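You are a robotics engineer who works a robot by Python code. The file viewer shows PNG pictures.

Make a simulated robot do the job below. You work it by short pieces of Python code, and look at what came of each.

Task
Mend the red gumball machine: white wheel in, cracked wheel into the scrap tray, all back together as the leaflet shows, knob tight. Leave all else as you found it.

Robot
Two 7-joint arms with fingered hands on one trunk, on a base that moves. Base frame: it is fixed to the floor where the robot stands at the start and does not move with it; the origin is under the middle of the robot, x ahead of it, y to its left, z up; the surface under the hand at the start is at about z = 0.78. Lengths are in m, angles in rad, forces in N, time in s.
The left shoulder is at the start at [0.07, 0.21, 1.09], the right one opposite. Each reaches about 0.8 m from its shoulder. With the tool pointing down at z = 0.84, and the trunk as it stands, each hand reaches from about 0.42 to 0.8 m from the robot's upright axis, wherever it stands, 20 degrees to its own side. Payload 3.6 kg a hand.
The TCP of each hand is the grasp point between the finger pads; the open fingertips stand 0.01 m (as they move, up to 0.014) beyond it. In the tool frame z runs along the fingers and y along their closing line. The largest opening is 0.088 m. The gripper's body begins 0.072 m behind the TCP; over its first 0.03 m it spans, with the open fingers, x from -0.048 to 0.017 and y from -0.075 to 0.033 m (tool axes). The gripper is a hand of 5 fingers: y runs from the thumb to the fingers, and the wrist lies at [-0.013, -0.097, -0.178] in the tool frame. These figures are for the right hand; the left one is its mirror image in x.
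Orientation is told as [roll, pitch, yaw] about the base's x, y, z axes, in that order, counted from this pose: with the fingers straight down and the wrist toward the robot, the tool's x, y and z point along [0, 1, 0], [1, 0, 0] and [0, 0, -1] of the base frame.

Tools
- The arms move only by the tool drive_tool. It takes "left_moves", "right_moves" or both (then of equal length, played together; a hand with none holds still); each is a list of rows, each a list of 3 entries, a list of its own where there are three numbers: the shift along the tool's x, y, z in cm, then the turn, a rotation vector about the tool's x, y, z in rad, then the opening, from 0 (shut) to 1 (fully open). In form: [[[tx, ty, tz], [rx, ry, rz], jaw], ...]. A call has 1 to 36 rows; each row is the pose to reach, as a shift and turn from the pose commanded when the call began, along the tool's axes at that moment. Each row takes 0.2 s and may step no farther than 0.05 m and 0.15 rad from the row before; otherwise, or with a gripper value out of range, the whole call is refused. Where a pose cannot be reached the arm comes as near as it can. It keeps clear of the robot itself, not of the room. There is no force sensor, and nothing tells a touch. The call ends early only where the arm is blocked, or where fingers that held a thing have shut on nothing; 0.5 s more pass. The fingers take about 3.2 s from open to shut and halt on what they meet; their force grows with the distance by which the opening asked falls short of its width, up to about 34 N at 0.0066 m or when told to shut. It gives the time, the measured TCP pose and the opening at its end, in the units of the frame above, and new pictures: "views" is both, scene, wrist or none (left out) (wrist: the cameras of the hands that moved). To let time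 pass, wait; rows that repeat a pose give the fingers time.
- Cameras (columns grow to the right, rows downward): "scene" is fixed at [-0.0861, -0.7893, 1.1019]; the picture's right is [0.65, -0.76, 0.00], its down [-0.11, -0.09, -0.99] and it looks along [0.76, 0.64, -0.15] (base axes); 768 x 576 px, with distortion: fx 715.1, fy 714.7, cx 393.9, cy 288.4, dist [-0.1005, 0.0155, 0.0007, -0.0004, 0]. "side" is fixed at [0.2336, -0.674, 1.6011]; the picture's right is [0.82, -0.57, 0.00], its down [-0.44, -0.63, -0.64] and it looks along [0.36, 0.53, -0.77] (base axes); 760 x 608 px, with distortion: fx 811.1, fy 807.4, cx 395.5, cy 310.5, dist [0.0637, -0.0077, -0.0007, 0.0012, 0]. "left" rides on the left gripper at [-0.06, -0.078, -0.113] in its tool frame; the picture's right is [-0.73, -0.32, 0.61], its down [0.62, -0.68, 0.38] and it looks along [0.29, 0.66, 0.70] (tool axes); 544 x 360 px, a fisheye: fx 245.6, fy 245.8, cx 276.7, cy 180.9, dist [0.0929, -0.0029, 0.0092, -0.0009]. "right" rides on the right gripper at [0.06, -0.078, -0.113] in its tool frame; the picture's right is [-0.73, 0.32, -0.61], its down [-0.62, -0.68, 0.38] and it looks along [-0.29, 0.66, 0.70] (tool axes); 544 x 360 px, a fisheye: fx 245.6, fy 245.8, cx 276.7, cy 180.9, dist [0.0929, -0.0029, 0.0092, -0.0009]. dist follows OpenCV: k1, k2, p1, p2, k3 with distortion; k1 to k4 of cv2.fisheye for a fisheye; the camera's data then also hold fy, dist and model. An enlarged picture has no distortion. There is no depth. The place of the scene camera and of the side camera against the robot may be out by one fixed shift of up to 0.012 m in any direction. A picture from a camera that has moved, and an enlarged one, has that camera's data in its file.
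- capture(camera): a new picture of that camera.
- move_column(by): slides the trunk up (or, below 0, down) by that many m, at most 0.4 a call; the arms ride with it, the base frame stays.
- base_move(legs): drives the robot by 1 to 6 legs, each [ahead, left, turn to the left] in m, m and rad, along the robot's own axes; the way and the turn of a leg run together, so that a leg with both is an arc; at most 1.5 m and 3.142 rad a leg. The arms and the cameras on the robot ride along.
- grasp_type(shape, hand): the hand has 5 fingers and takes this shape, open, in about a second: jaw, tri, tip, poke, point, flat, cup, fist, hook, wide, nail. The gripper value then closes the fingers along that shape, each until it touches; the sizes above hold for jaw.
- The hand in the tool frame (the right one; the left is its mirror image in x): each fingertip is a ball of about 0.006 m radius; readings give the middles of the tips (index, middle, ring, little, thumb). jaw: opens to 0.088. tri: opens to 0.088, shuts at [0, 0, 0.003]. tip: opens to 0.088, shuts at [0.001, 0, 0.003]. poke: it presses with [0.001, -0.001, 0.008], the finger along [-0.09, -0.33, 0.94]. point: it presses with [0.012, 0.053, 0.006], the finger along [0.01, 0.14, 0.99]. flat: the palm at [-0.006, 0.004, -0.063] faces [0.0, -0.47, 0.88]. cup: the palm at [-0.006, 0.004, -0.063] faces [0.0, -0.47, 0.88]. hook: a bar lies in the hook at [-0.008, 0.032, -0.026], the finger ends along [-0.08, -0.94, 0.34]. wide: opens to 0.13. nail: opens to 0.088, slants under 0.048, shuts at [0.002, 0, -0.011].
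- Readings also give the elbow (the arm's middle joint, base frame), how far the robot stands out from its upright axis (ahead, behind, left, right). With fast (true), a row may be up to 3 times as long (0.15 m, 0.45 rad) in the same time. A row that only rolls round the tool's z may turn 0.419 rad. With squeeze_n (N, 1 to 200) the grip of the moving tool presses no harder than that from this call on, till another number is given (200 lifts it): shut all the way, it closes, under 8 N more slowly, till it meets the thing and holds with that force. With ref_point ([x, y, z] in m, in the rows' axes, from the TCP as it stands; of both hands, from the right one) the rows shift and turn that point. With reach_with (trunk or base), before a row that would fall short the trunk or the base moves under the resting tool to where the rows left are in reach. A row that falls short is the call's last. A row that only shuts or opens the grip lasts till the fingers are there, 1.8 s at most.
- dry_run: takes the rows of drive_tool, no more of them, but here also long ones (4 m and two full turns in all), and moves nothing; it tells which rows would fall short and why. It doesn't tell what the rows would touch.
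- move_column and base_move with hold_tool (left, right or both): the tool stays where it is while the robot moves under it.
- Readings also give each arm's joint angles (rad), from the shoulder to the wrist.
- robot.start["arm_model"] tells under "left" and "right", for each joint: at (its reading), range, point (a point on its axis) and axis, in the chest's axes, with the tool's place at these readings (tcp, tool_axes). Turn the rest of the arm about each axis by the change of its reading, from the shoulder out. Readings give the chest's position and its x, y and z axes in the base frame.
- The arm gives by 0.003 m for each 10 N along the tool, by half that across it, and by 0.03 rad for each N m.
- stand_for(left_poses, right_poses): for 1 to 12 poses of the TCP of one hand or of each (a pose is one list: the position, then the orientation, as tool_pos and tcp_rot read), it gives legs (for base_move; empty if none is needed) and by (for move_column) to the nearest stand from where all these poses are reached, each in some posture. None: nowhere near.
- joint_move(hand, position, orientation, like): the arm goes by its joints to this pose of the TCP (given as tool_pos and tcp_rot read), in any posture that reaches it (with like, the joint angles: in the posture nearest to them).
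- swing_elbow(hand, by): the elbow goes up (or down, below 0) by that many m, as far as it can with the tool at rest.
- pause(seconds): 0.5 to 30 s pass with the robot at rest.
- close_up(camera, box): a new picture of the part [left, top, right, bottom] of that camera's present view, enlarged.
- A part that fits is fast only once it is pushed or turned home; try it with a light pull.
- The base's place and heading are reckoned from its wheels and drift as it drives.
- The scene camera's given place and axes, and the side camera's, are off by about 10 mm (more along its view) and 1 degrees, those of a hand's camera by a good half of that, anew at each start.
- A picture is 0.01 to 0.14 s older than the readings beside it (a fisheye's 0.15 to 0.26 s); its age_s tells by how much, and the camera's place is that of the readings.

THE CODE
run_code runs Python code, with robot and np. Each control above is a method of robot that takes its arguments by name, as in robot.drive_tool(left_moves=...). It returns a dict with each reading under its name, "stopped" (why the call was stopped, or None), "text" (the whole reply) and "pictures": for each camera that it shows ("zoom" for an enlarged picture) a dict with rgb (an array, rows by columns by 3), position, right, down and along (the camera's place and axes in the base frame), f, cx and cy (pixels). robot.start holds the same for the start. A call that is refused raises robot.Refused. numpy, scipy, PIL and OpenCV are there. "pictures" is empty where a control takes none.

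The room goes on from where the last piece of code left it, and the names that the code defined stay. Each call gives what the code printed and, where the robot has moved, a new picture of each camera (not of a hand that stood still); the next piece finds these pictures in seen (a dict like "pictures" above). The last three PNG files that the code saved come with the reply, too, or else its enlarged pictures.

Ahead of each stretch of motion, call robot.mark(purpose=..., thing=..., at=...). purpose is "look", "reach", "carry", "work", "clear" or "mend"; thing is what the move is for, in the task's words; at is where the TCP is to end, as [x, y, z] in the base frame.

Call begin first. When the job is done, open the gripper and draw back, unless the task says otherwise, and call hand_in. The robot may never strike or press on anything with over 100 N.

Request:
begin()

```text
The code runs in /workdir/runs/start0.
time_s: 0.0
left_tool_pos: [0.4739, -0.0157, 1.0491]
left_tcp_rot: [0.001, 0.002, -0.001]
left_grip_width: 0.0876
left_shape: jaw
left_fingertips: [[-0.0053, 0.049, 0.0026], [0.0084, 0.0499, 0.0031], [0.0229, 0.0504, -0.0002], [0.0355, 0.0477, -0.016], [-0.0001, -0.05, 0.0004]]
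left_joint angles: [2.155, 0.34, -1.738, 1.895, 1.454, -1.41, 1.571]
left_elbow: [0.3228, 0.2858, 1.2529]
right_tool_pos: [0.3481, -0.4494, 1.0681]
right_tcp_rot: [-0.001, 0.0, -0.001]
right_grip_width: 0.0876
right_shape: jaw
right_fingertips: [[0.0053, 0.0489, 0.0017], [-0.0085, 0.05, 0.0034], [-0.0233, 0.0503, -0.0004], [-0.036, 0.0478, -0.0156], [-0.0009, -0.0503, 0.001]]
right_joint angles: [1.18, 2.005, -0.757, 2.112, 1.81, -1.236, 0.234]
right_elbow: [-0.0254, -0.4959, 1.1531]
trunk travel left (down, up): [-0.625, 0.315]
robot x, y, heading: [0.002, 0.0011, -0.003]
stands out: [0.538, 0.267, 0.342, 0.565]
chest position: [0.0017, -0.0013, 1.09]
chest axes: [[1.0, 0.0, -0.0017], [0.0, 1.0, 0.0015], [0.0017, -0.0015, 1.0]]
at 0 s; pictures: scene, right, left, side
```

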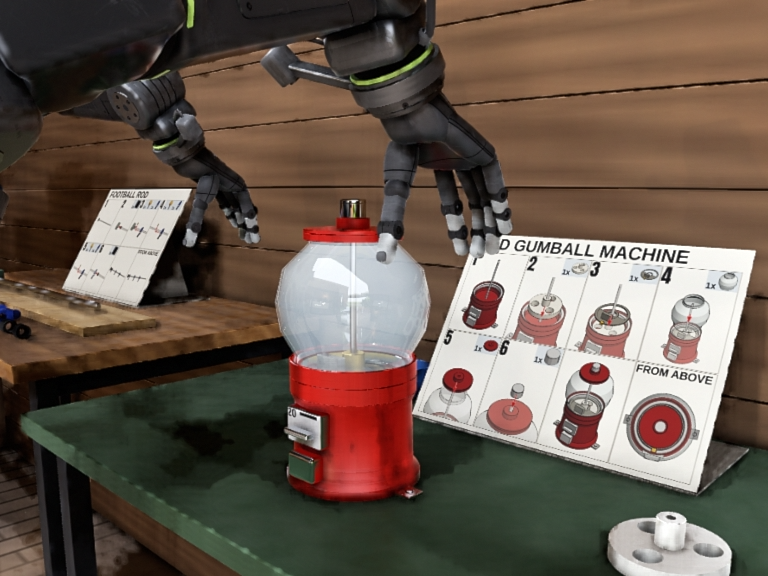

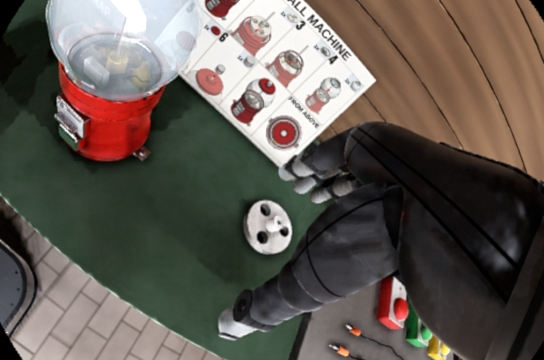

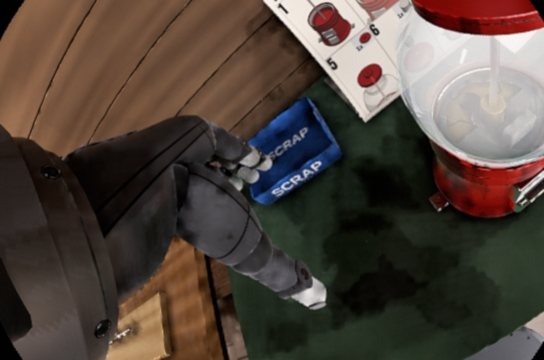

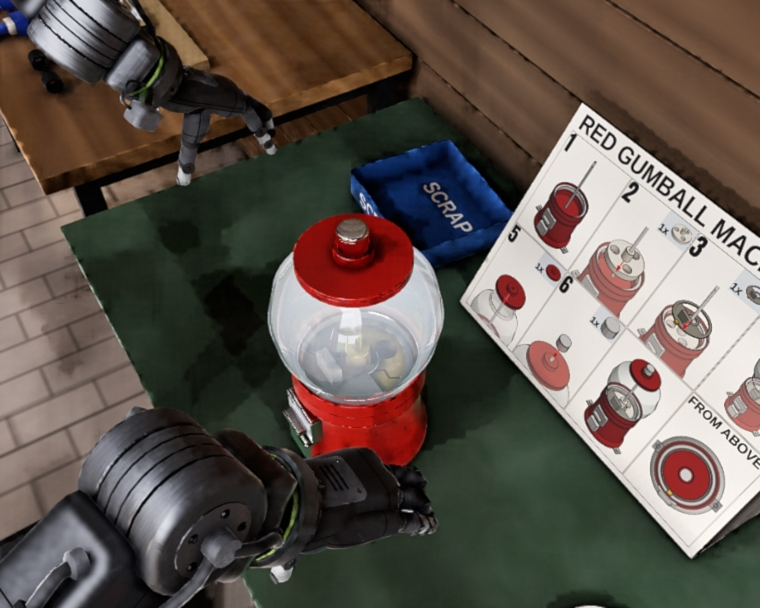

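```python
print(robot.start.keys())
print(robot.start['arm_model'])
r=robot.close_up(camera='scene', box=[410,225,760,495])
r=robot.close_up(camera='scene', box=[440,245,600,365])
r=robot.close_up(camera='scene', box=[570,250,750,385])
print(r['text'])
```

```text
dict_keys(['stopped', 'text', 'time_s', 'left_tool_pos', 'left_tcp_rot', 'left_grip_width', 'left_shape', 'left_fingertips', 'left_joint angles', 'left_elbow', 'right_tool_pos', 'right_tcp_rot', 'right_grip_width', 'right_shape', 'right_fingertips', 'right_joint angles', 'right_elbow', 'trunk travel left (down, up)', 'robot x, y, heading', 'stands out', 'chest position', 'chest axes', 'pictures', 'arm_model'])
{'left': {'at': [2.15618, 0.34016, -1.73922, 1.89613, 1.45473, -1.41058, 1.57045], 'range': [[-1.15192, 2.96706], [-0.40143, 2.56563], [-2.56563, 2.56563], [0.03491, 2.51327], [-2.86234, 2.86234], [-1.41372, 1.41372], [-3.00197, 3.00197]], 'point': [[0.0681, 0.144, 0.0], [0.0681, 0.2119, -0.0001], [0.1403, 0.2427, 0.048], [0.3195, 0.2875, 0.1613], [0.3536, 0.196, 0.1644], [0.3728, 0.0005, 0.1397], [0.406, 0.0004, 0.0959]], 'axis': [[0.0, -1.0, 0.0015], [-0.554, 0.0012, 0.8325], [-0.7848, -0.3345, -0.5217], [0.4996, 0.1567, -0.852], [-0.0967, 0.9874, 0.125], [-0.7972, -0.0016, -0.6038], [-0.6038, 0.0015, 0.7972]], 'slides': [False, False, False, False, False, False, False], 'tcp': [0.4701, -0.0125, -0.0379], 'tool_axes': [[-0.0001, 1.0, -0.0019], [1.0, 0.0001, 0.0024], [0.0024, -0.0019, -1.0]]}, 'right': {'at': [1.17967, 2.00503, -0.75677, 2.11132, 1.81008, -1.23517, 0.23422], 'range': [[-1.15192, 2.96706], [-0.40143, 2.56563], [-2.56563, 2.56563], [0.03491, 2.51327], [-2.86234, 2.86234], [-1.41372, 1.41372], [-3.00197, 3.00197]], 'point': [[0.0681, -0.1407, 0.0005], [0.0681, -0.2087, 0.0006], [0.0323, -0.2921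, 0.0154], [-0.0265, -0.4953, 0.0627], [0.0633, -0.5018, 0.1004], [0.2477, -0.4583, 0.1581], [0.2809, -0.4584, 0.1143]], 'axis': [[0.0, -1.0, 0.0015], [-0.3796, -0.0014, -0.9251], [-0.3892, -0.907, 0.1611], [-0.3495, 0.3072, 0.8851], [0.931, 0.2196, 0.2914], [0.1847, -0.9724, 0.1426], [0.6038, -0.0022, -0.7972]], 'slides': [False, False, False, False, False, False, False], 'tcp': [0.345, -0.4462, -0.0195], 'tool_axes': [[0.0002, 1.0, -0.0025], [1.0, -0.0002, 0.0025], [0.0025, -0.0025, -1.0]]}}
4.07 times; it has an f, cx and cy of its own
at 0 s; pictures: 002_zoom.png, 003_zoom.png, 004_zoom.png
```

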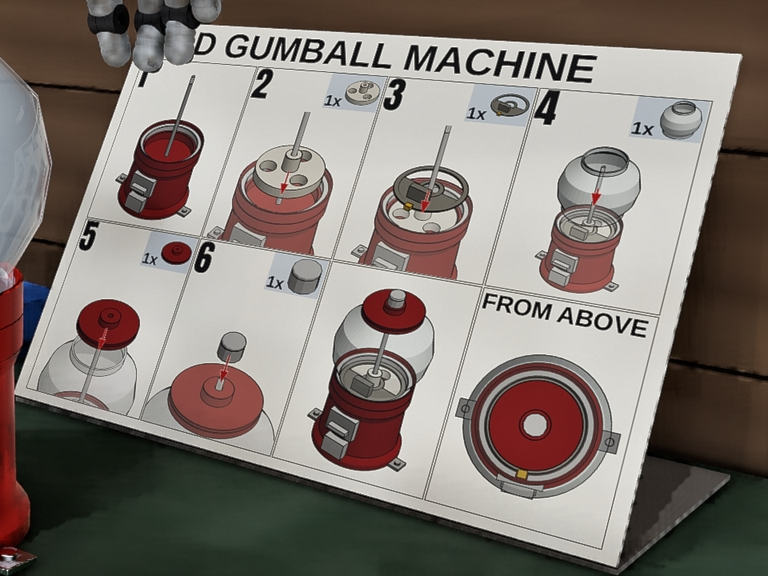

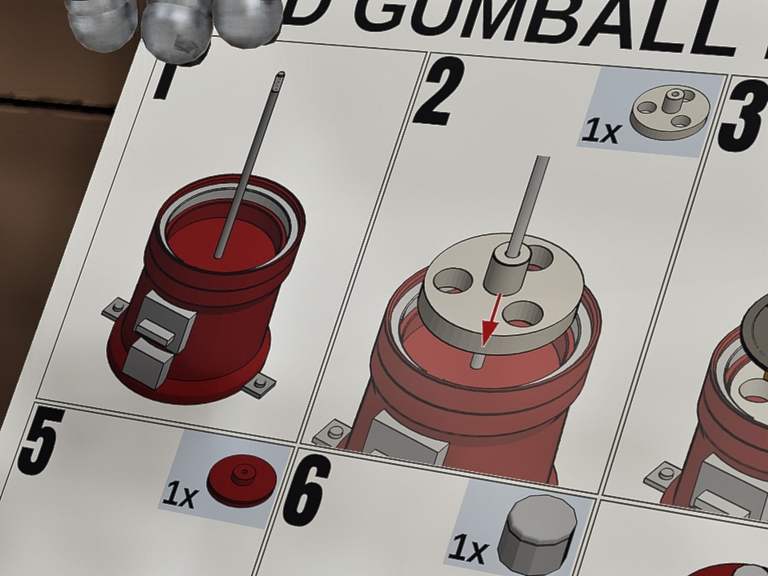

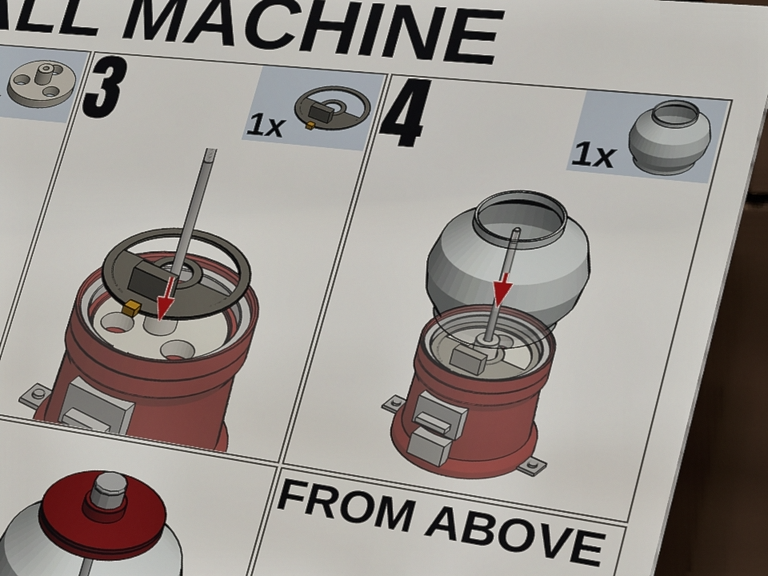

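```python
r=robot.close_up(camera='scene', box=[570,270,680,365])
r=robot.close_up(camera='scene', box=[545,350,720,480])
r=robot.close_up(camera='side', box=[625,275,760,390])
```

```text
at 0 s; pictures: 005_zoom.png, 006_zoom.png, 007_zoom.png
```

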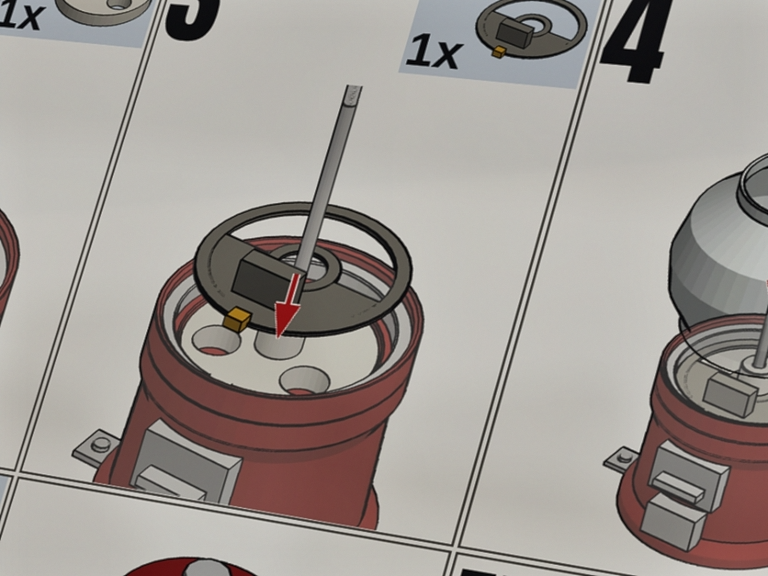

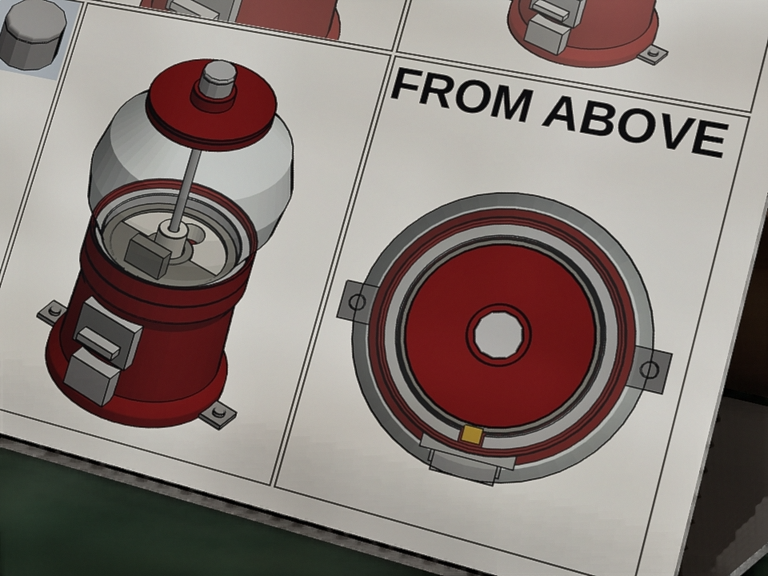

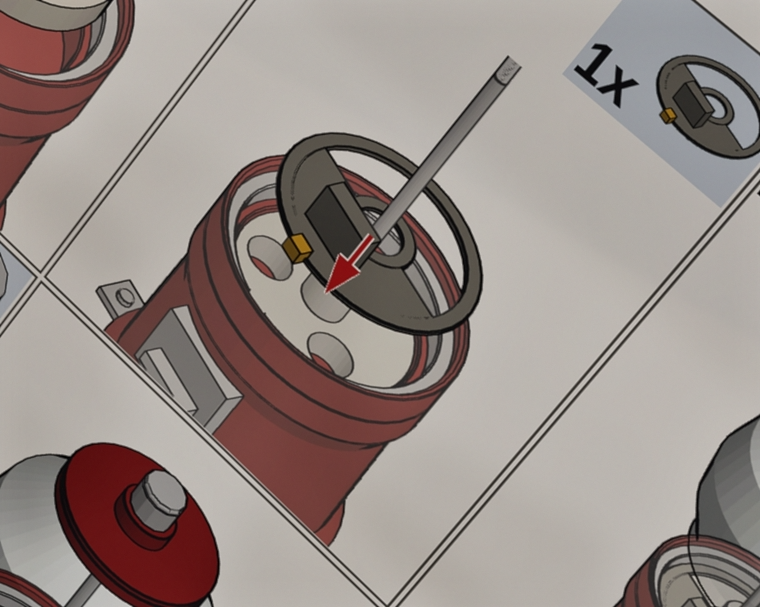

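```python
r1=robot.close_up(camera='scene', box=[250,185,450,335])
r2=robot.close_up(camera='scene', box=[240,330,480,510])
r3=robot.close_up(camera='side', box=[240,195,480,435])
```

```text
at 0 s; pictures: 008_zoom.png, 009_zoom.png, 010_zoom.png
```

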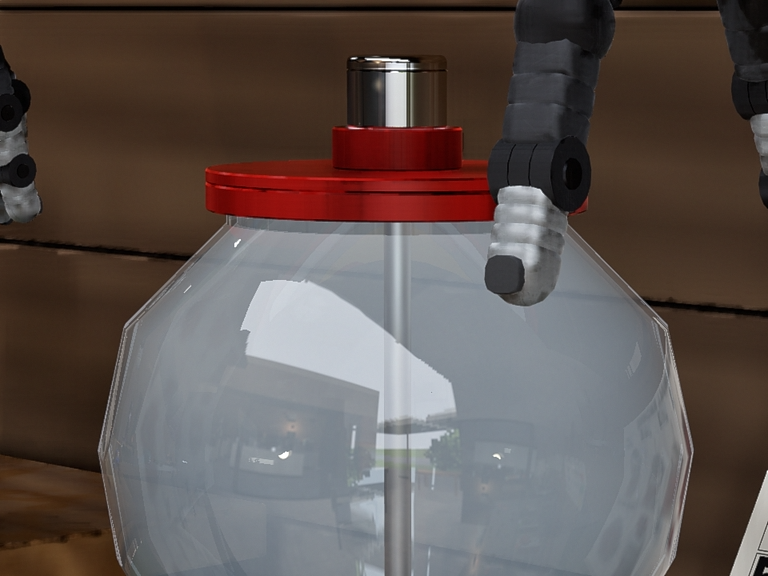

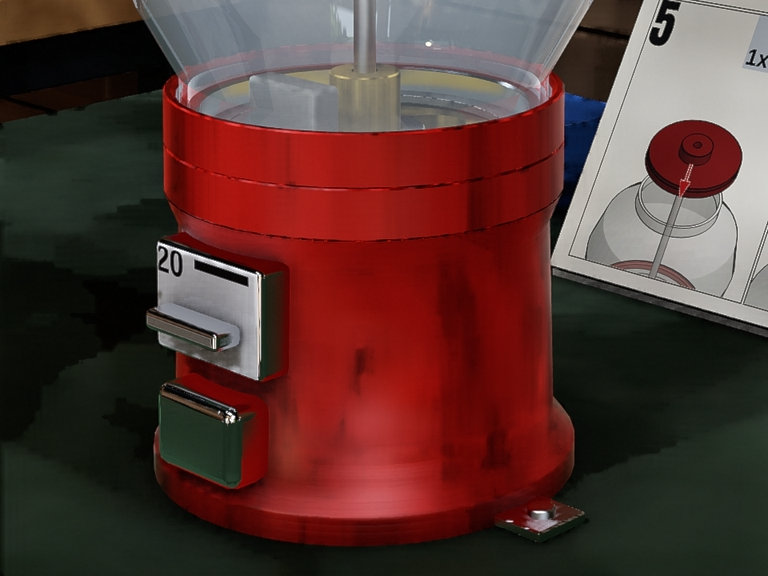

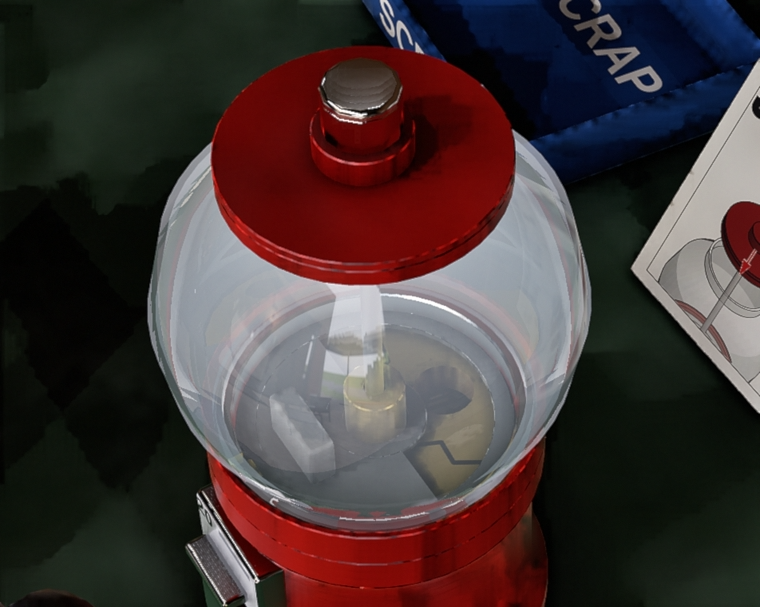

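```python
import cv2
from PIL import Image, ImageDraw
from scipy.spatial.transform import Rotation as Rot
from scipy.optimize import least_squares
np.set_printoptions(precision=4, suppress=True, linewidth=150)
P0=robot.start['pictures']
for k,v in P0.items():
    print(k,{a:(b if a!='rgb' else b.shape) for a,b in v.items()})
print({a:(b if a!='rgb' else b.shape) for a,b in r1['pictures']['zoom'].items()})
```

```text
scene {'position': array([-0.0861, -0.7893,  1.1019]), 'right': array([ 0.6459, -0.7634,  0.    ]), 'down': array([-0.1112, -0.0941, -0.9893]), 'along': array([ 0.7553,  0.639 , -0.1457]), 'f': 715.1, 'cx': 393.9, 'cy': 288.4, 'fy': 714.7, 'dist': array([-0.1005,  0.0155,  0.0007, -0.0004,  0.    ]), 'model': 'radial', 'age_s': 0.045, 'rgb': (576, 768, 3)}
right {'position': array([ 0.2711, -0.3909,  1.1803]), 'right': array([ 0.3235, -0.7264,  0.6064]), 'down': array([-0.6818, -0.6233, -0.3828]), 'along': array([ 0.6561, -0.2896, -0.6969]), 'f': 245.6, 'cx': 276.7, 'cy': 180.9, 'fy': 245.8, 'dist': array([ 0.0929, -0.0029,  0.0092, -0.0009]), 'model': 'fisheye', 'age_s': 0.197, 'rgb': (360, 544, 3)}
left {'position': array([ 0.396 , -0.0755,  1.1635]), 'right': array([-0.3249, -0.7248, -0.6076]), 'down': array([-0.6811,  0.6251, -0.3813]), 'along': array([ 0.6562,  0.29  , -0.6967]), 'f': 245.6, 'cx': 276.7, 'cy': 180.9, 'fy': 245.8, 'dist': array([ 0.0929, -0.0029,  0.0092, -0.0009]), 'model': 'fisheye', 'age_s': 0.21, 'rgb': (360, 544, 3)}
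side {'position': array([ 0.2336, -0.674 ,  1.6011]), 'right': array([ 0.8234, -0.5675,  0.    ]), 'down': array([-0.4359, -0.6324, -0.6403]), 'along': array([ 0.3634,  0.5272, -0.7681]), 'f': 811.1, 'cx': 395.5, 'cy': 310.5, 'fy': 807.4, 'dist': array([ 0.0637, -0.0077, -0.0007,  0.0012,  0.    ]), 'model': 'radial', 'age_s': 0.042, 'rgb': (608, 760, 3)}
{'position': array([-0.0861, -0.7893,  1.1019]), 'right': array([ 0.6459, -0.7634,  0.    ]), 'down': array([-0.1112, -0.0941, -0.9893]), 'along': array([ 0.7553,  0.639 , -0.1457]), 'f': 2730.1, 'cx': 552.9, 'cy': 397.3, 'age_s': 0.045, 'rgb': (576, 768, 3)}
at 0 s; pictures: none, as the robot has not moved
```

```python
def camR(p): return np.array([p['right'],p['down'],p['along']]).T
def K(p): return np.array([[p['f'],0,p['cx']],[0,p.get('fy',p['f']),p['cy']],[0,0,1.]])
def ray(p,u,v):
    pt=np.array([[[u,v]]],float)
    m=p.get('model')
    if m=='fisheye': xy=cv2.fisheye.undistortPoints(pt,K(p),np.array(p['dist'],float).reshape(4,1))[0,0]
    elif m=='radial': xy=cv2.undistortPoints(pt,K(p),np.array(p['dist'],float))[0,0]
    else: xy=np.array([(u-p['cx'])/p['f'],(v-p['cy'])/p.get('fy',p['f'])])
    d=camR(p)@np.array([xy[0],xy[1],1.]); return np.array(p['position'],float),d/np.linalg.norm(d)
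def proj(p,X):
    X=np.atleast_2d(np.array(X,float)); Xc=(X-p['position'])@camR(p)
    m=p.get('model')
    if m=='fisheye':
        r=np.hypot(Xc[:,0],Xc[:,1]); th=np.arctan2(r,Xc[:,2]); k=p['dist']
        td=th*(1+k[0]*th**2+k[1]*th**4+k[2]*th**6+k[3]*th**8); s=td/np.maximum(r,1e-12)
        uv=np.c_[p['f']*Xc[:,0]*s+p['cx'],p['fy']*Xc[:,1]*s+p['cy']]
    elif m=='radial':
        uv=cv2.projectPoints(Xc.reshape(-1,1,3),np.zeros(3),np.zeros(3),K(p),np.array(p['dist'],float))[0].reshape(-1,2)
    else:
        uv=np.c_[p['f']*Xc[:,0]/Xc[:,2]+p['cx'],p.get('fy',p['f'])*Xc[:,1]/Xc[:,2]+p['cy']]
    return uv
def tri(*obs):
    A=np.zeros((3,3));b=np.zeros(3);rs=[]
    for p,u,v in obs:
        o,d=ray(p,u,v);M=np.eye(3)-np.outer(d,d);A+=M;b+=M@o;rs.append((o,M))
    X=np.linalg.solve(A,b); return X,[round(float(np.linalg.norm(M@(X-o))),4) for o,M in rs]
def onz(p,u,v,z):
    o,d=ray(p,u,v); return o+d*(z-o[2])/d[2]
z1=r1['pictures']['zoom'];z2=r2['pictures']['zoom'];z3=r3['pictures']['zoom']
print('knob top',tri((z1,397,58),(z3,361,86)))
print('hub top',tri((z2,365,68),(z3,375,390)))
print('lid top',tri((z1,397,168),(z3,363,153)))
S=P0['scene'];D=P0['side'];Rr=P0['right'];L=P0['left']
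print('leaflet BL',tri((S,413,414),(D,461,301)), tri((S,413,414),(D,461,301),(L,365,123)))
print('leaflet BR',tri((S,696,494),(D,692,558)),tri((S,696,494),(D,692,558),(Rr,280,169)))
print('table corner',tri((S,22,415),(D,62,227)))
print('white wheel top',tri((S,671,516),(Rr,279,222)))
for n,uv in dict(a=(351,170),b=(449,140),c=(513,213)).items(): print(n,onz(D,*uv,0.81))
for uv in [(62,227),(421,97),(255,600),(150,400)]: print('table',onz(D,*uv,0.78))
for uv in [(0,195),(100,283),(220,358),(298,358),(310,315)]: print('table R',onz(Rr,*uv,0.78))
```

```text
knob top (array([ 0.5031, -0.2236,  1.085 ]), [0.0053, 0.0053])
hub top (array([ 0.4999, -0.2256,  0.9093]), [0.005, 0.005])
lid top (array([ 0.5015, -0.2249,  1.0525]), [0.0052, 0.0052])
leaflet BL (array([ 0.7173, -0.1393,  0.7602]), [0.0062, 0.0062]) (array([ 0.7218, -0.1392,  0.763 ]), [0.006, 0.0095, 0.0096])
leaflet BR (array([ 0.6979, -0.5644,  0.7588]), [0.0059, 0.0059]) (array([ 0.7033, -0.5622,  0.7569]), [0.0065, 0.0067, 0.0047])
table corner (array([0.3244, 0.311 , 0.7565]), [0.0046, 0.0046])
white wheel top (array([ 0.545 , -0.5927,  0.7993]), [0.0006, 0.0006])
a [0.708  0.1305 0.81  ]
b [0.8696 0.1041 0.81  ]
c [ 0.8459 -0.0771  0.81  ]
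table [0.3185 0.2877 0.78  ]
table [0.9234 0.2515 0.78  ]
table [ 0.2888 -0.3442  0.78  ]
table [ 0.2996 -0.0589  0.78  ]
table R [ 0.2875 -0.194   0.78  ]
table R [ 0.2811 -0.3831  0.78  ]
table R [ 0.2705 -0.6001  0.78  ]
table R [ 0.3234 -0.7594  0.78  ]
table R [ 0.4154 -0.7579  0.78  ]
at 0 s; pictures: none, as the robot has not moved
```

```python
R0=np.array([[0,1,0],[1,0,0],[0,0,-1.]]).T
def toolR(rpy): return Rot.from_euler('xyz',rpy).as_matrix()@R0
def rpy_of(R): return Rot.from_matrix(R@R0.T).as_euler('xyz')
st=robot.start
def tips(s,h): return np.array(s[h+'_tool_pos'])+np.array(s[h+'_fingertips'])@toolR(s[h+'_tcp_rot']).T
print(tips(st,'left'));print(tips(st,'right'))
def zoom(cam,box): return robot.close_up(camera=cam,box=[int(round(b)) for b in box])['pictures']['zoom']
def show(p,pts=None,name='a.png',rad=0.006,col=(0,255,0),lines=None):
    im=Image.fromarray(p['rgb']).convert('RGB');d=ImageDraw.Draw(im)
    if pts is not None:
        for X in np.atleast_2d(pts):
            u,v=proj(p,X)[0]; r=rad*p['f']/np.dot(X-p['position'],p['along'])
            if r>0: d.ellipse([u-r,v-r,u+r,v+r],outline=col); d.point([u,v],fill=col)
    if lines is not None:
        for l in lines: d.line([tuple(a) for a in proj(p,l)],fill=col)
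    im.save(name)
za=zoom('scene',[160,160,288,256]); zb=zoom('scene',[365,170,525,290]); zc=zoom('side',[160,100,290,204]); zd=zoom('side',[255,450,450,606])
show(za,tips(st,'left'),'a.png');show(zb,tips(st,'right'),'b.png');show(zc,tips(st,'left'),'c.png')
```

```text
[[ 0.5229 -0.021   1.0464]
 [ 0.5238 -0.0073  1.0459]
 [ 0.5243  0.0071  1.0492]
 [ 0.5217  0.0197  1.065 ]
 [ 0.4239 -0.0157  1.0488]]
[[ 0.397  -0.4442  1.0664]
 [ 0.3981 -0.458   1.0647]
 [ 0.3984 -0.4727  1.0685]
 [ 0.3959 -0.4854  1.0837]
 [ 0.2978 -0.4503  1.0671]]
at 0 s; pictures: a.png, b.png, c.png
```

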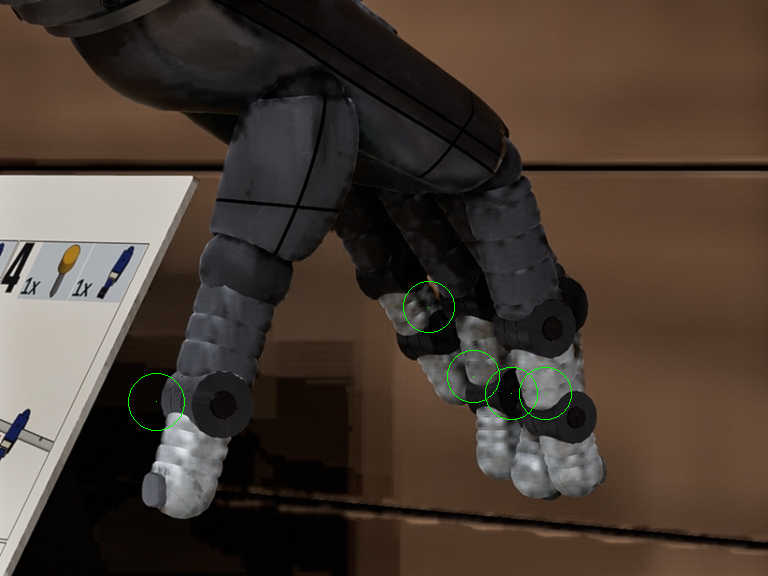

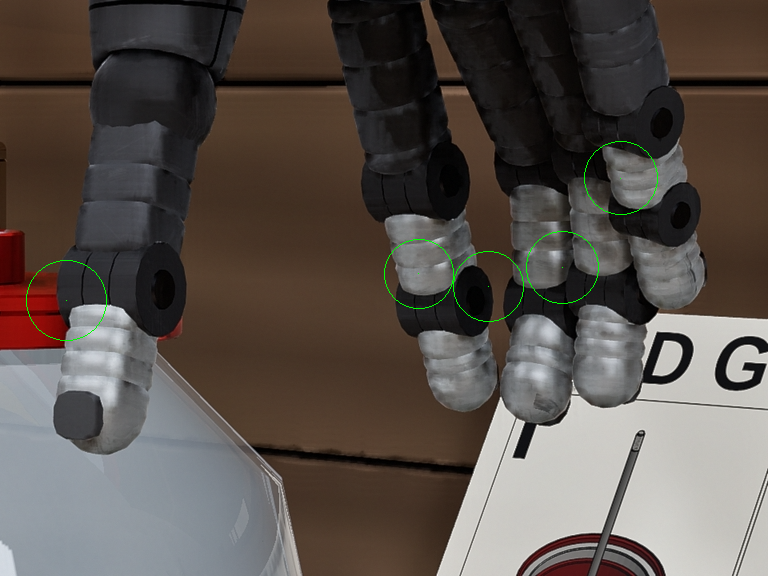

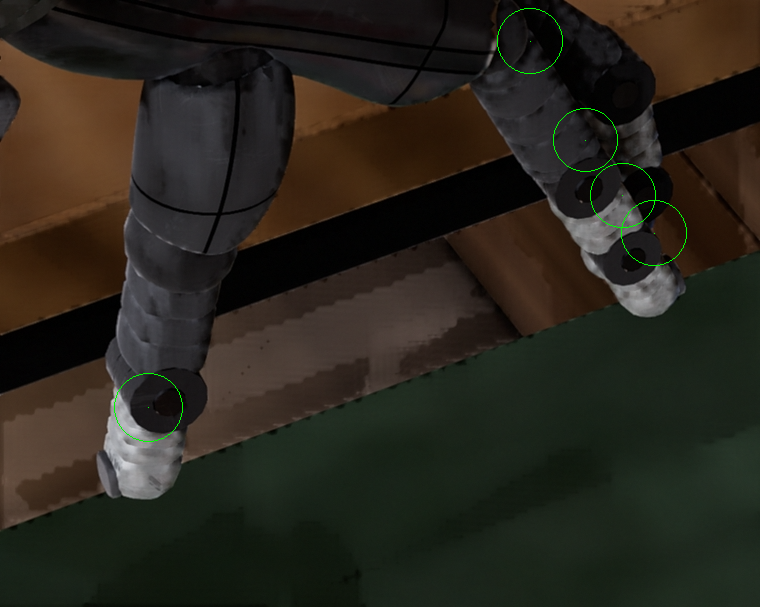

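```python
ze=zoom('right',[190,130,400,350]); zf=zoom('left',[190,120,400,330])
show(zd,tips(st,'right'),'a.png');show(ze,tips(st,'right'),'b.png');show(zf,tips(st,'left'),'c.png')
print({a:(b if a!='rgb' else b.shape) for a,b in ze.items()})
```

```text
{'position': array([ 0.2711, -0.3909,  1.1803]), 'right': array([ 0.3235, -0.7264,  0.6064]), 'down': array([-0.6818, -0.6233, -0.3828]), 'along': array([ 0.6561, -0.2896, -0.6969]), 'f': 513.6, 'cx': 221.3, 'cy': 114.4, 'age_s': 0.197, 'rgb': (544, 544, 3)}
at 0 s; pictures: a.png, b.png, c.png
```

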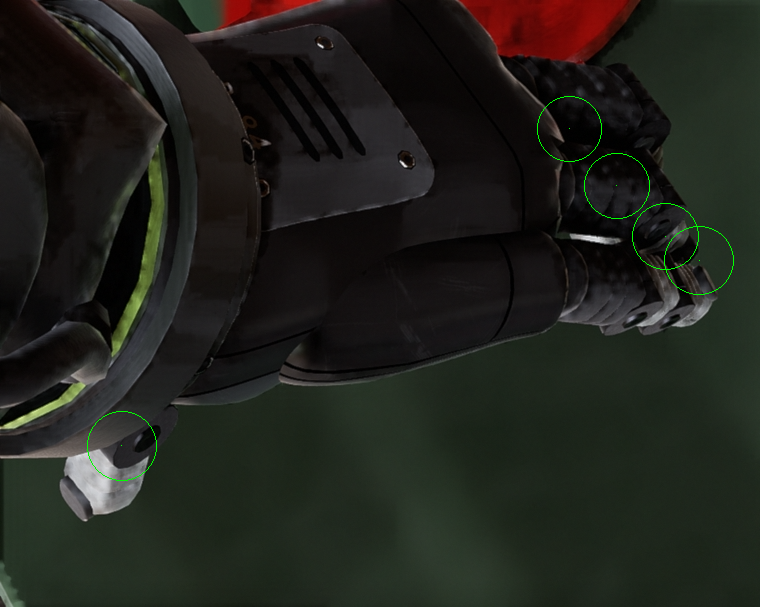

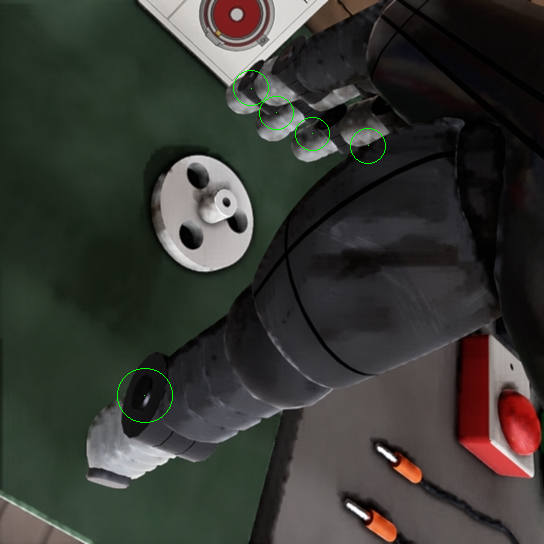

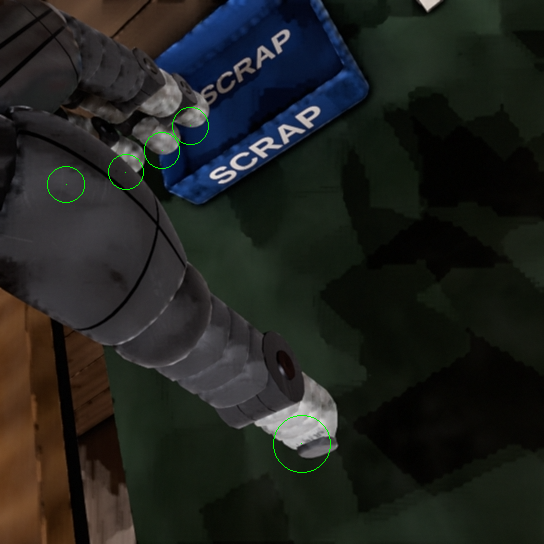

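```python
lf={'scene':zoom('scene',[405,225,765,495]),'side':zoom('side',[440,90,760,570]),'right':zoom('right',[165,0,385,180]),'left':zoom('left',[255,0,425,135])}
for k,v in lf.items(): print(k,{a:(b if a!='rgb' else b.shape) for a,b in v.items()})
Image.fromarray(lf['side']['rgb']).save('a.png');Image.fromarray(lf['right']['rgb']).save('b.png');Image.fromarray(lf['left']['rgb']).save('c.png')
```

```text
scene {'position': array([-0.0861, -0.7893,  1.1019]), 'right': array([ 0.6459, -0.7634,  0.    ]), 'down': array([-0.1112, -0.0941, -0.9893]), 'along': array([ 0.7553,  0.639 , -0.1457]), 'f': 1468.7, 'cx': -22.9, 'cy': 135.2, 'age_s': 0.045, 'rgb': (576, 768, 3)}
side {'position': array([ 0.2336, -0.674 ,  1.6011]), 'right': array([ 0.8234, -0.5675,  0.    ]), 'down': array([-0.4359, -0.6324, -0.6403]), 'along': array([ 0.3634,  0.5272, -0.7681]), 'f': 1026.6, 'cx': 263.6, 'cy': 278.7, 'age_s': 0.042, 'rgb': (607, 760, 3)}
right {'position': array([ 0.2711, -0.3909,  1.1803]), 'right': array([ 0.3235, -0.7264,  0.6064]), 'down': array([-0.6818, -0.6233, -0.3828]), 'along': array([ 0.6561, -0.2896, -0.6969]), 'f': 497.3, 'cx': 276.5, 'cy': 496.8, 'age_s': 0.197, 'rgb': (544, 544, 3)}
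left {'position': array([ 0.396 , -0.0755,  1.1635]), 'right': array([-0.3249, -0.7248, -0.6076]), 'down': array([-0.6811,  0.6251, -0.3813]), 'along': array([ 0.6562,  0.29  , -0.6967]), 'f': 619.8, 'cx': 63.0, 'cy': 623.3, 'age_s': 0.21, 'rgb': (544, 544, 3)}
at 0 s; pictures: a.png, b.png, c.png
```

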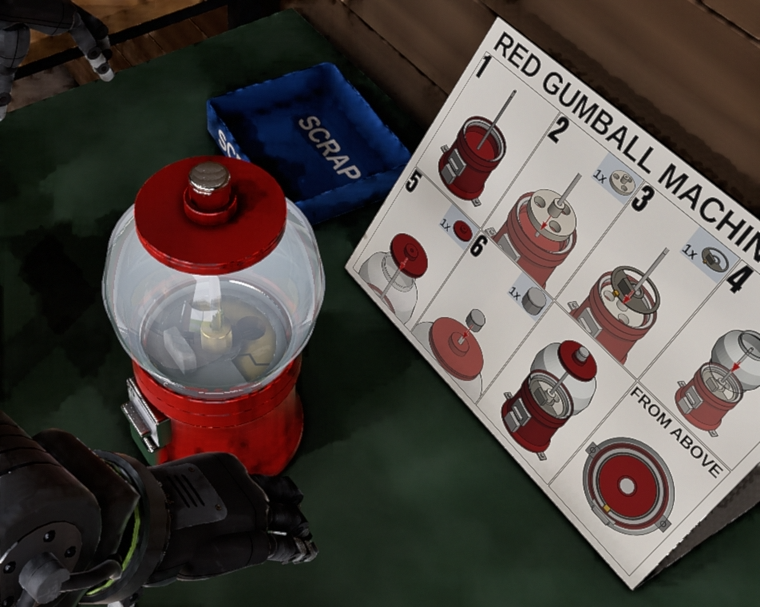

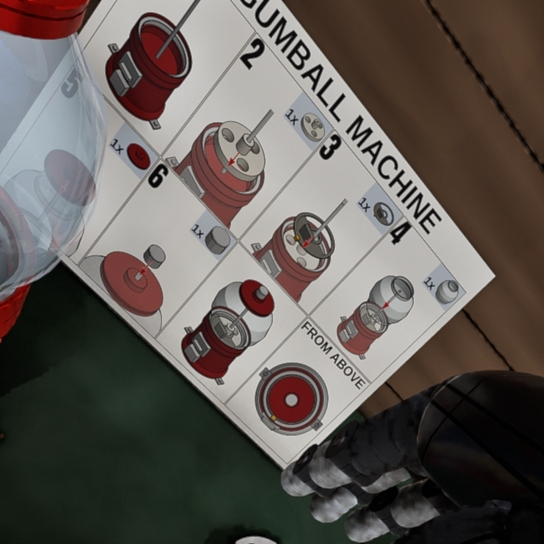

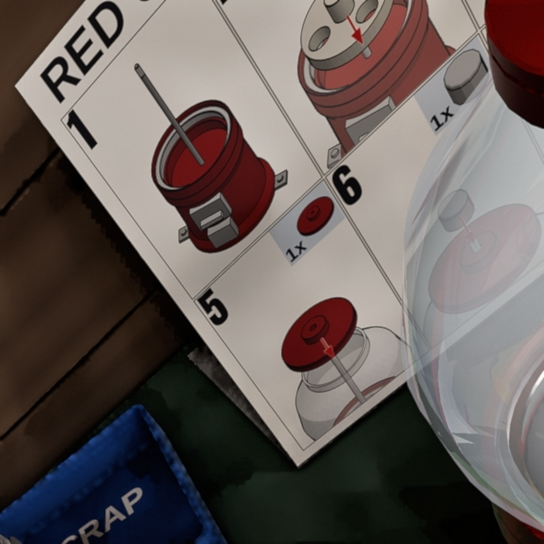

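```python
BL=np.array([0.7173,-0.1393,0.7602]);BR=np.array([0.6979,-0.5644,0.7588])
TL,_=tri((lf['side'],498,17),(lf['left'],15,86)); print(TL,_)
ex=(BR-BL)/np.linalg.norm(BR-BL); ey=(TL-BL); ey-=ex*(ey@ex); Hh=np.linalg.norm(ey); ey/=Hh; print(Hh,ey)
sc=2000
U,V=np.meshgrid(np.arange(1000),np.arange(760))
def pl(U,V): return BL+np.multiply.outer(U/sc-0.035,ex)+np.multiply.outer(0.33-V/sc,ey)
wp={}
for k,p in lf.items():
    uv=proj(p,pl(U,V).reshape(-1,3)).reshape(760,1000,2).astype(np.float32)
    wp[k]=cv2.remap(cv2.cvtColor(p['rgb'],cv2.COLOR_RGB2GRAY),uv[...,0],uv[...,1],cv2.INTER_CUBIC)
sift=cv2.SIFT_create(); kd={k:sift.detectAndCompute(w,None) for k,w in wp.items()}
bf=cv2.BFMatcher(); Hs={'side':np.eye(3)}; hull={}
for k in ['scene','right','left']:
    m=[a for a,b in bf.knnMatch(kd['side'][1],kd[k][1],k=2) if a.distance<0.8*b.distance]
    A=np.float32([kd['side'][0][a.queryIdx].pt for a in m]);B=np.float32([kd[k][0][a.trainIdx].pt for a in m])
    H,inl=cv2.findHomography(A,B,cv2.RANSAC,1.5); Hs[k]=H; inl=inl.ravel()>0; hull[k]=A[inl]
    print(k,len(m),inl.sum(),A[inl].min(0),A[inl].max(0), np.std(cv2.perspectiveTransform(A[inl][None],H)[0]-B[inl],axis=0))
q1=zoom('scene',[10,380,138,476]);q2=zoom('side',[30,160,160,264]);q3=zoom('scene',[600,480,740,576])
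Image.fromarray(q1['rgb']).save('a.png');Image.fromarray(q2['rgb']).save('b.png');Image.fromarray(q3['rgb']).save('c.png')
```

```text
[ 0.8528 -0.1497  1.043 ] [0.0068, 0.0068]
0.31371316996163656 [ 0.4324 -0.0227  0.9014]
scene 944 578 [82.3354 49.7183] [885.8259 654.3177] [0.371 0.422]
right 1049 656 [89.9401 47.5565] [889.7679 654.3177] [0.3924 0.4008]
left 783 254 [ 70.0247 116.8113] [889.7867 654.4452] [0.2272 0.1916]
at 0 s; pictures: a.png, b.png, c.png
```

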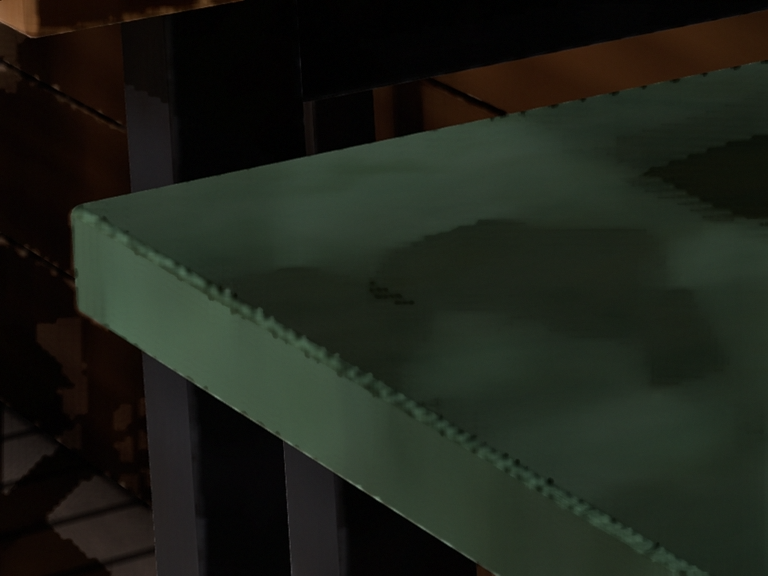

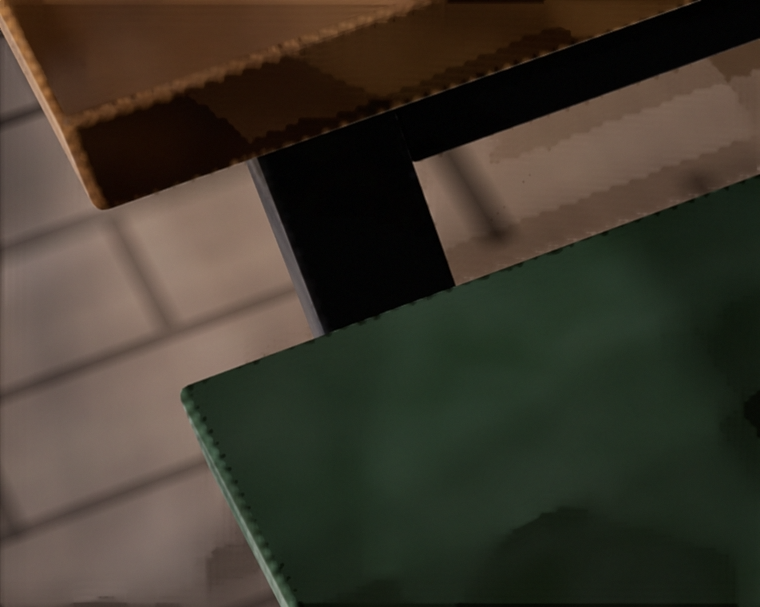

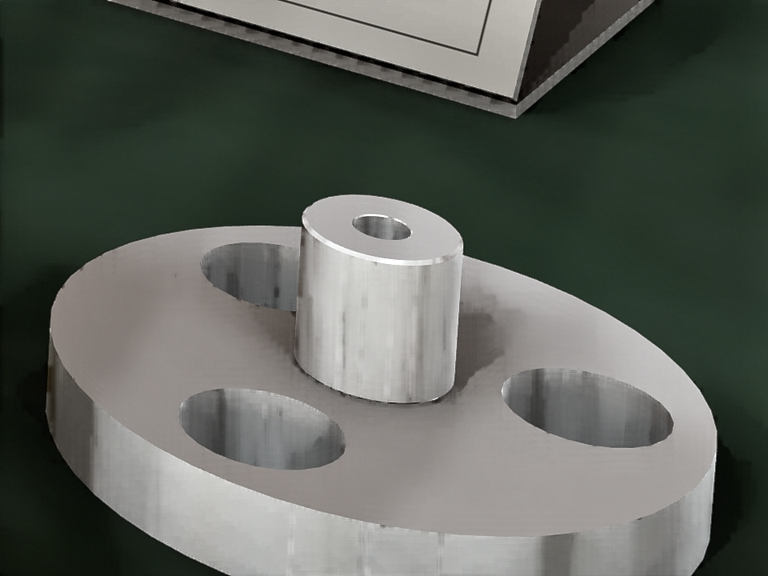

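```python
q4=zoom('right',[232,192,304,264]);q5=zoom('right',[40,20,180,170]);q6=zoom('left',[400,50,544,225])
Image.fromarray(q4['rgb']).save('a.png');Image.fromarray(q5['rgb']).save('b.png');Image.fromarray(q6['rgb']).save('c.png')
```

```text
at 0 s; pictures: a.png, b.png, c.png
```

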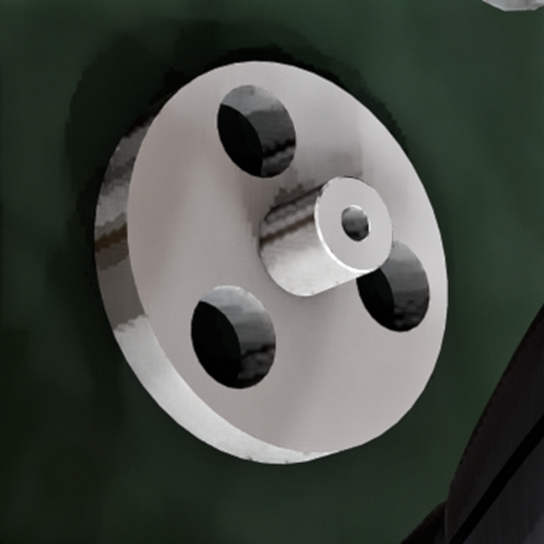

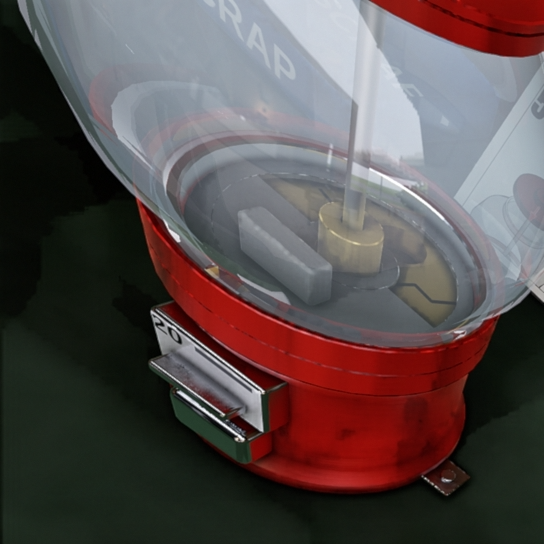

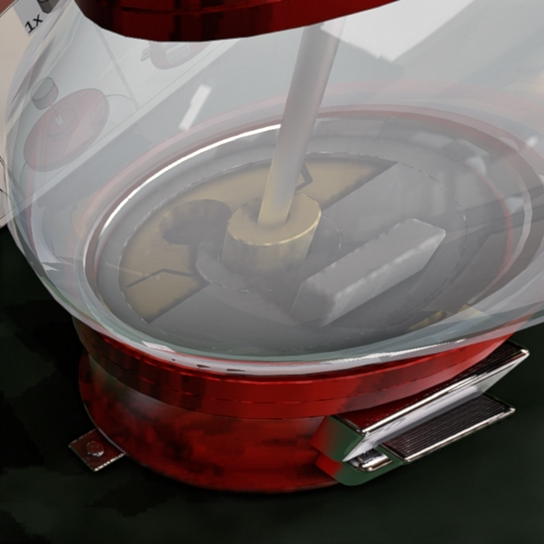

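```python
CAMS=['scene','side','right','left']
corr={c:np.zeros(6) for c in CAMS}
def fix(p,cam,c=None):
    c=corr[cam] if c is None else c
    q=dict(p); raw=p.get('raw',p); R=camR(raw); u,_,vt=np.linalg.svd(R); R=u@vt
    Rn=R@Rot.from_rotvec(c[3:]).as_matrix()
    q['position']=np.array(raw['position'])+R@c[:3]; q['right'],q['down'],q['along']=Rn.T; q['raw']=raw; q['cam']=cam
    return q
known=[] # (cam,pic,u,v,X,sigma_m)
tl=tips(st,'left');tr=tips(st,'right')
for i,uv in {4:(187,490),0:(575,468),1:(538,472),2:(502,452),3:(452,378)}.items(): known.append(('scene',za,*uv,tl[i],0.0012))
for i,uv in {4:(103,413),0:(462,377),1:(536,388),2:(608,372),3:(669,275)}.items(): known.append(('scene',zb,*uv,tr[i],0.0012))
for i,uv in {4:(143,465),0:(647,285)}.items(): known.append(('side',zc,*uv,tl[i],0.001))
for i,uv in {4:(102,482),3:(680,296)}.items(): known.append(('side',zd,*uv,tr[i],0.0012))
for i,uv in {4:(114,456),0:(245,95),1:(274,124),2:(309,144)}.items(): known.append(('right',ze,*uv,tr[i],0.0015))
for i,uv in {4:(310,425),0:(190,108),1:(160,136)}.items(): known.append(('left',zf,*uv,tl[i],0.0015))
free={}
free['tc']=([('scene',q1,76,208),('side',q2,184,389)],0.001)
free['wc']=([('scene',q1,32,37),('side',q2,102,208)],0.0012)
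free['wh']=([('scene',q3,382,227),('right',q4,355.5,223)],0.0003)
free['p1']=([('scene',q3,262,429),('right',q4,233.5,337)],0.0003)
free['p2']=([('scene',q3,588,408),('right',q4,394,286)],0.0005)
free['hub']=([('scene',z2,365,71),('side',z3,375,390),('right',q5,351,222),('left',q6,274,219)],0.0005)
free['knob']=([('scene',z1,397,57),('side',z3,361,85)],0.0005)
free['bolt']=([('scene',z2,541,513),('right',q5,449,474)],0.0007)
for u in [100,250,400,550,700,850]:
    for v in [130,300,470,640]:
        ob=[]
        for k in CAMS:
            if k=='left' and u>400: continue
            w=cv2.perspectiveTransform(np.float32([[[u,v]]]),Hs[k])[0,0]
            ob.append((k,lf[k],*proj(lf[k],pl(np.array(w[0]),np.array(w[1])))[0]))
        free[f'L{u}_{v}']=(ob,0.0006)
def perp(p,u,v,X):
    o,d=ray(p,u,v); e=(X-o)-d*((X-o)@d); a=np.cross(d,p['down']);a/=np.linalg.norm(a); return [e@a,e@np.cross(d,a)]
def solve_cal(extra=None,verbose=True):
    def pts(x):
        cs={c:x[6*i:6*i+6] for i,c in enumerate(CAMS)};cache={}
        def F(p,c):
            if id(p) not in cache: cache[id(p)]=fix(p,c,cs[c])
            return cache[id(p)]
        Xs={n:tri(*[(F(p,c),u,v) for c,p,u,v in ob])[0] for n,(ob,s) in free.items()}
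        return cs,F,Xs
    def res(x):
        cs,F,Xs=pts(x);r=[]
        for c,p,u,v,X,s in known: r+=list(np.array(perp(F(p,c),u,v,X))/s)
        for n,(ob,s) in free.items():
            for c,p,u,v in ob: r+=list(np.array(perp(F(p,c),u,v,Xs[n]))/s)
        r+=list((Xs['hub']-Xs['knob'])[:2]/0.0006)
        r+=[(Xs['p1']-Xs['p2'])[2]/0.0005,(Xs['L100_640']-Xs['L850_640'])[2]/0.003]
        if extra: r+=extra(Xs)
        for c in CAMS:
            k=1 if c in('scene','side') else 0.55
            r+=list(cs[c][:3]/(0.012*k))+list(cs[c][3:]/(0.015*k))
        return np.array(r)
    sol=least_squares(res,np.concatenate([corr[c] for c in CAMS]),x_scale=0.01,diff_step=None,loss='soft_l1',f_scale=2)
    cs,F,Xs=pts(sol.x)
    for c in CAMS: corr[c]=cs[c].copy()
    if verbose:
        print('cost',sol.cost,len(sol.fun))
        for c in CAMS: print(c,corr[c])
        print('known res mm',[(c,np.round(np.array(perp(F(p,c),u,v,X))*1000,1).tolist()) for c,p,u,v,X,s in known])
        for n,(ob,s) in free.items():
            if n[0]!='L' or n.endswith('640') or n.endswith('130'): print(n,tri(*[(F(p,c),u,v) for c,p,u,v in ob]))
    return Xs
Xs=solve_cal()
```

```text
cost 2091.79031603135 274
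scene [ 0.0529 -0.0506  0.5759  0.0277 -0.3752 -0.0433]
side [ 0.0046  0.1362  0.5799  0.6058 -0.199   0.01  ]
right [0.017  0.0025 0.1739 0.0006 0.0041 0.0024]
left [ 0.3351 -0.1965 -0.0476 -0.544  -0.85    0.0052]
known res mm [('scene', [58.1, -0.6]), ('scene', [0.0, -1.6]), ('scene', [-0.8, -1.1]), ('scene', [-1.0, 0.6]), ('scene', [-0.1, 8.2]), ('scene', [83.6, -4.2]), ('scene', [0.1, -0.8]), ('scene', [-8.3, -3.1]), ('scene', [-17.2, -0.2]), ('scene', [-23.1, 14.8]), ('side', [46.6, 1.9]), ('side', [-4.8, -1.1]), ('side', [87.5, -23.4]), ('side', [-17.9, 4.0]), ('right', [45.2, -78.6]), ('right', [6.8, 11.4]), ('right', [-1.7, 3.2]), ('right', [-13.7, -3.7]), ('left', [110.0, 112.3]), ('left', [2.5, -21.1]), ('left', [-22.3, -1.0])]
tc (array([ 0.3886, -0.4591,  1.0687]), [0.0, 0.0])
wc (array([ 0.3887, -0.4592,  1.0686]), [0.0, 0.0])
wh (array([ 0.3899, -0.4558,  1.0673]), [0.0001, 0.0001])
p1 (array([ 0.3898, -0.4558,  1.0672]), [0.0001, 0.0001])
p2 (array([ 0.3899, -0.4559,  1.0673]), [0.0001, 0.0001])
hub (array([ 0.3897, -0.4547,  1.0677]), [0.0001, 0.0001, 0.0001, 0.0002])
knob (array([ 0.3896, -0.4549,  1.0681]), [0.0, 0.0])
bolt (array([ 0.3898, -0.4549,  1.0671]), [0.0, 0.0])
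L100_130 (array([ 0.3902, -0.4547,  1.068 ]), [0.0001, 0.0003, 0.0001, 0.0002])
L100_640 (array([ 0.39  , -0.4547,  1.0676]), [0.0003, 0.0001, 0.0001, 0.0002])
L250_130 (array([ 0.3904, -0.4547,  1.0679]), [0.0001, 0.0003, 0.0001, 0.0003])
L250_640 (array([ 0.3901, -0.4548,  1.0676]), [0.0002, 0.0001, 0.0001, 0.0002])
L400_130 (array([ 0.3905, -0.4548,  1.0679]), [0.0, 0.0002, 0.0001, 0.0003])
L400_640 (array([ 0.3901, -0.4549,  1.0675]), [0.0002, 0.0, 0.0001, 0.0003])
L550_130 (array([ 0.3906, -0.4551,  1.0679]), [0.0001, 0.0001, 0.0001])
L550_640 (array([ 0.3902, -0.4551,  1.0674]), [0.0001, 0.0001, 0.0])
L700_130 (array([ 0.3906, -0.4554,  1.0679]), [0.0001, 0.0001, 0.0001])
L700_640 (array([ 0.3902, -0.4553,  1.0673]), [0.0001, 0.0001, 0.0])
L850_130 (array([ 0.3905, -0.4556,  1.0678]), [0.0001, 0.0002, 0.0001])
L850_640 (array([ 0.3902, -0.4556,  1.0673]), [0.0001, 0.0001, 0.0])
at 0 s; pictures: none, as the robot has not moved
```

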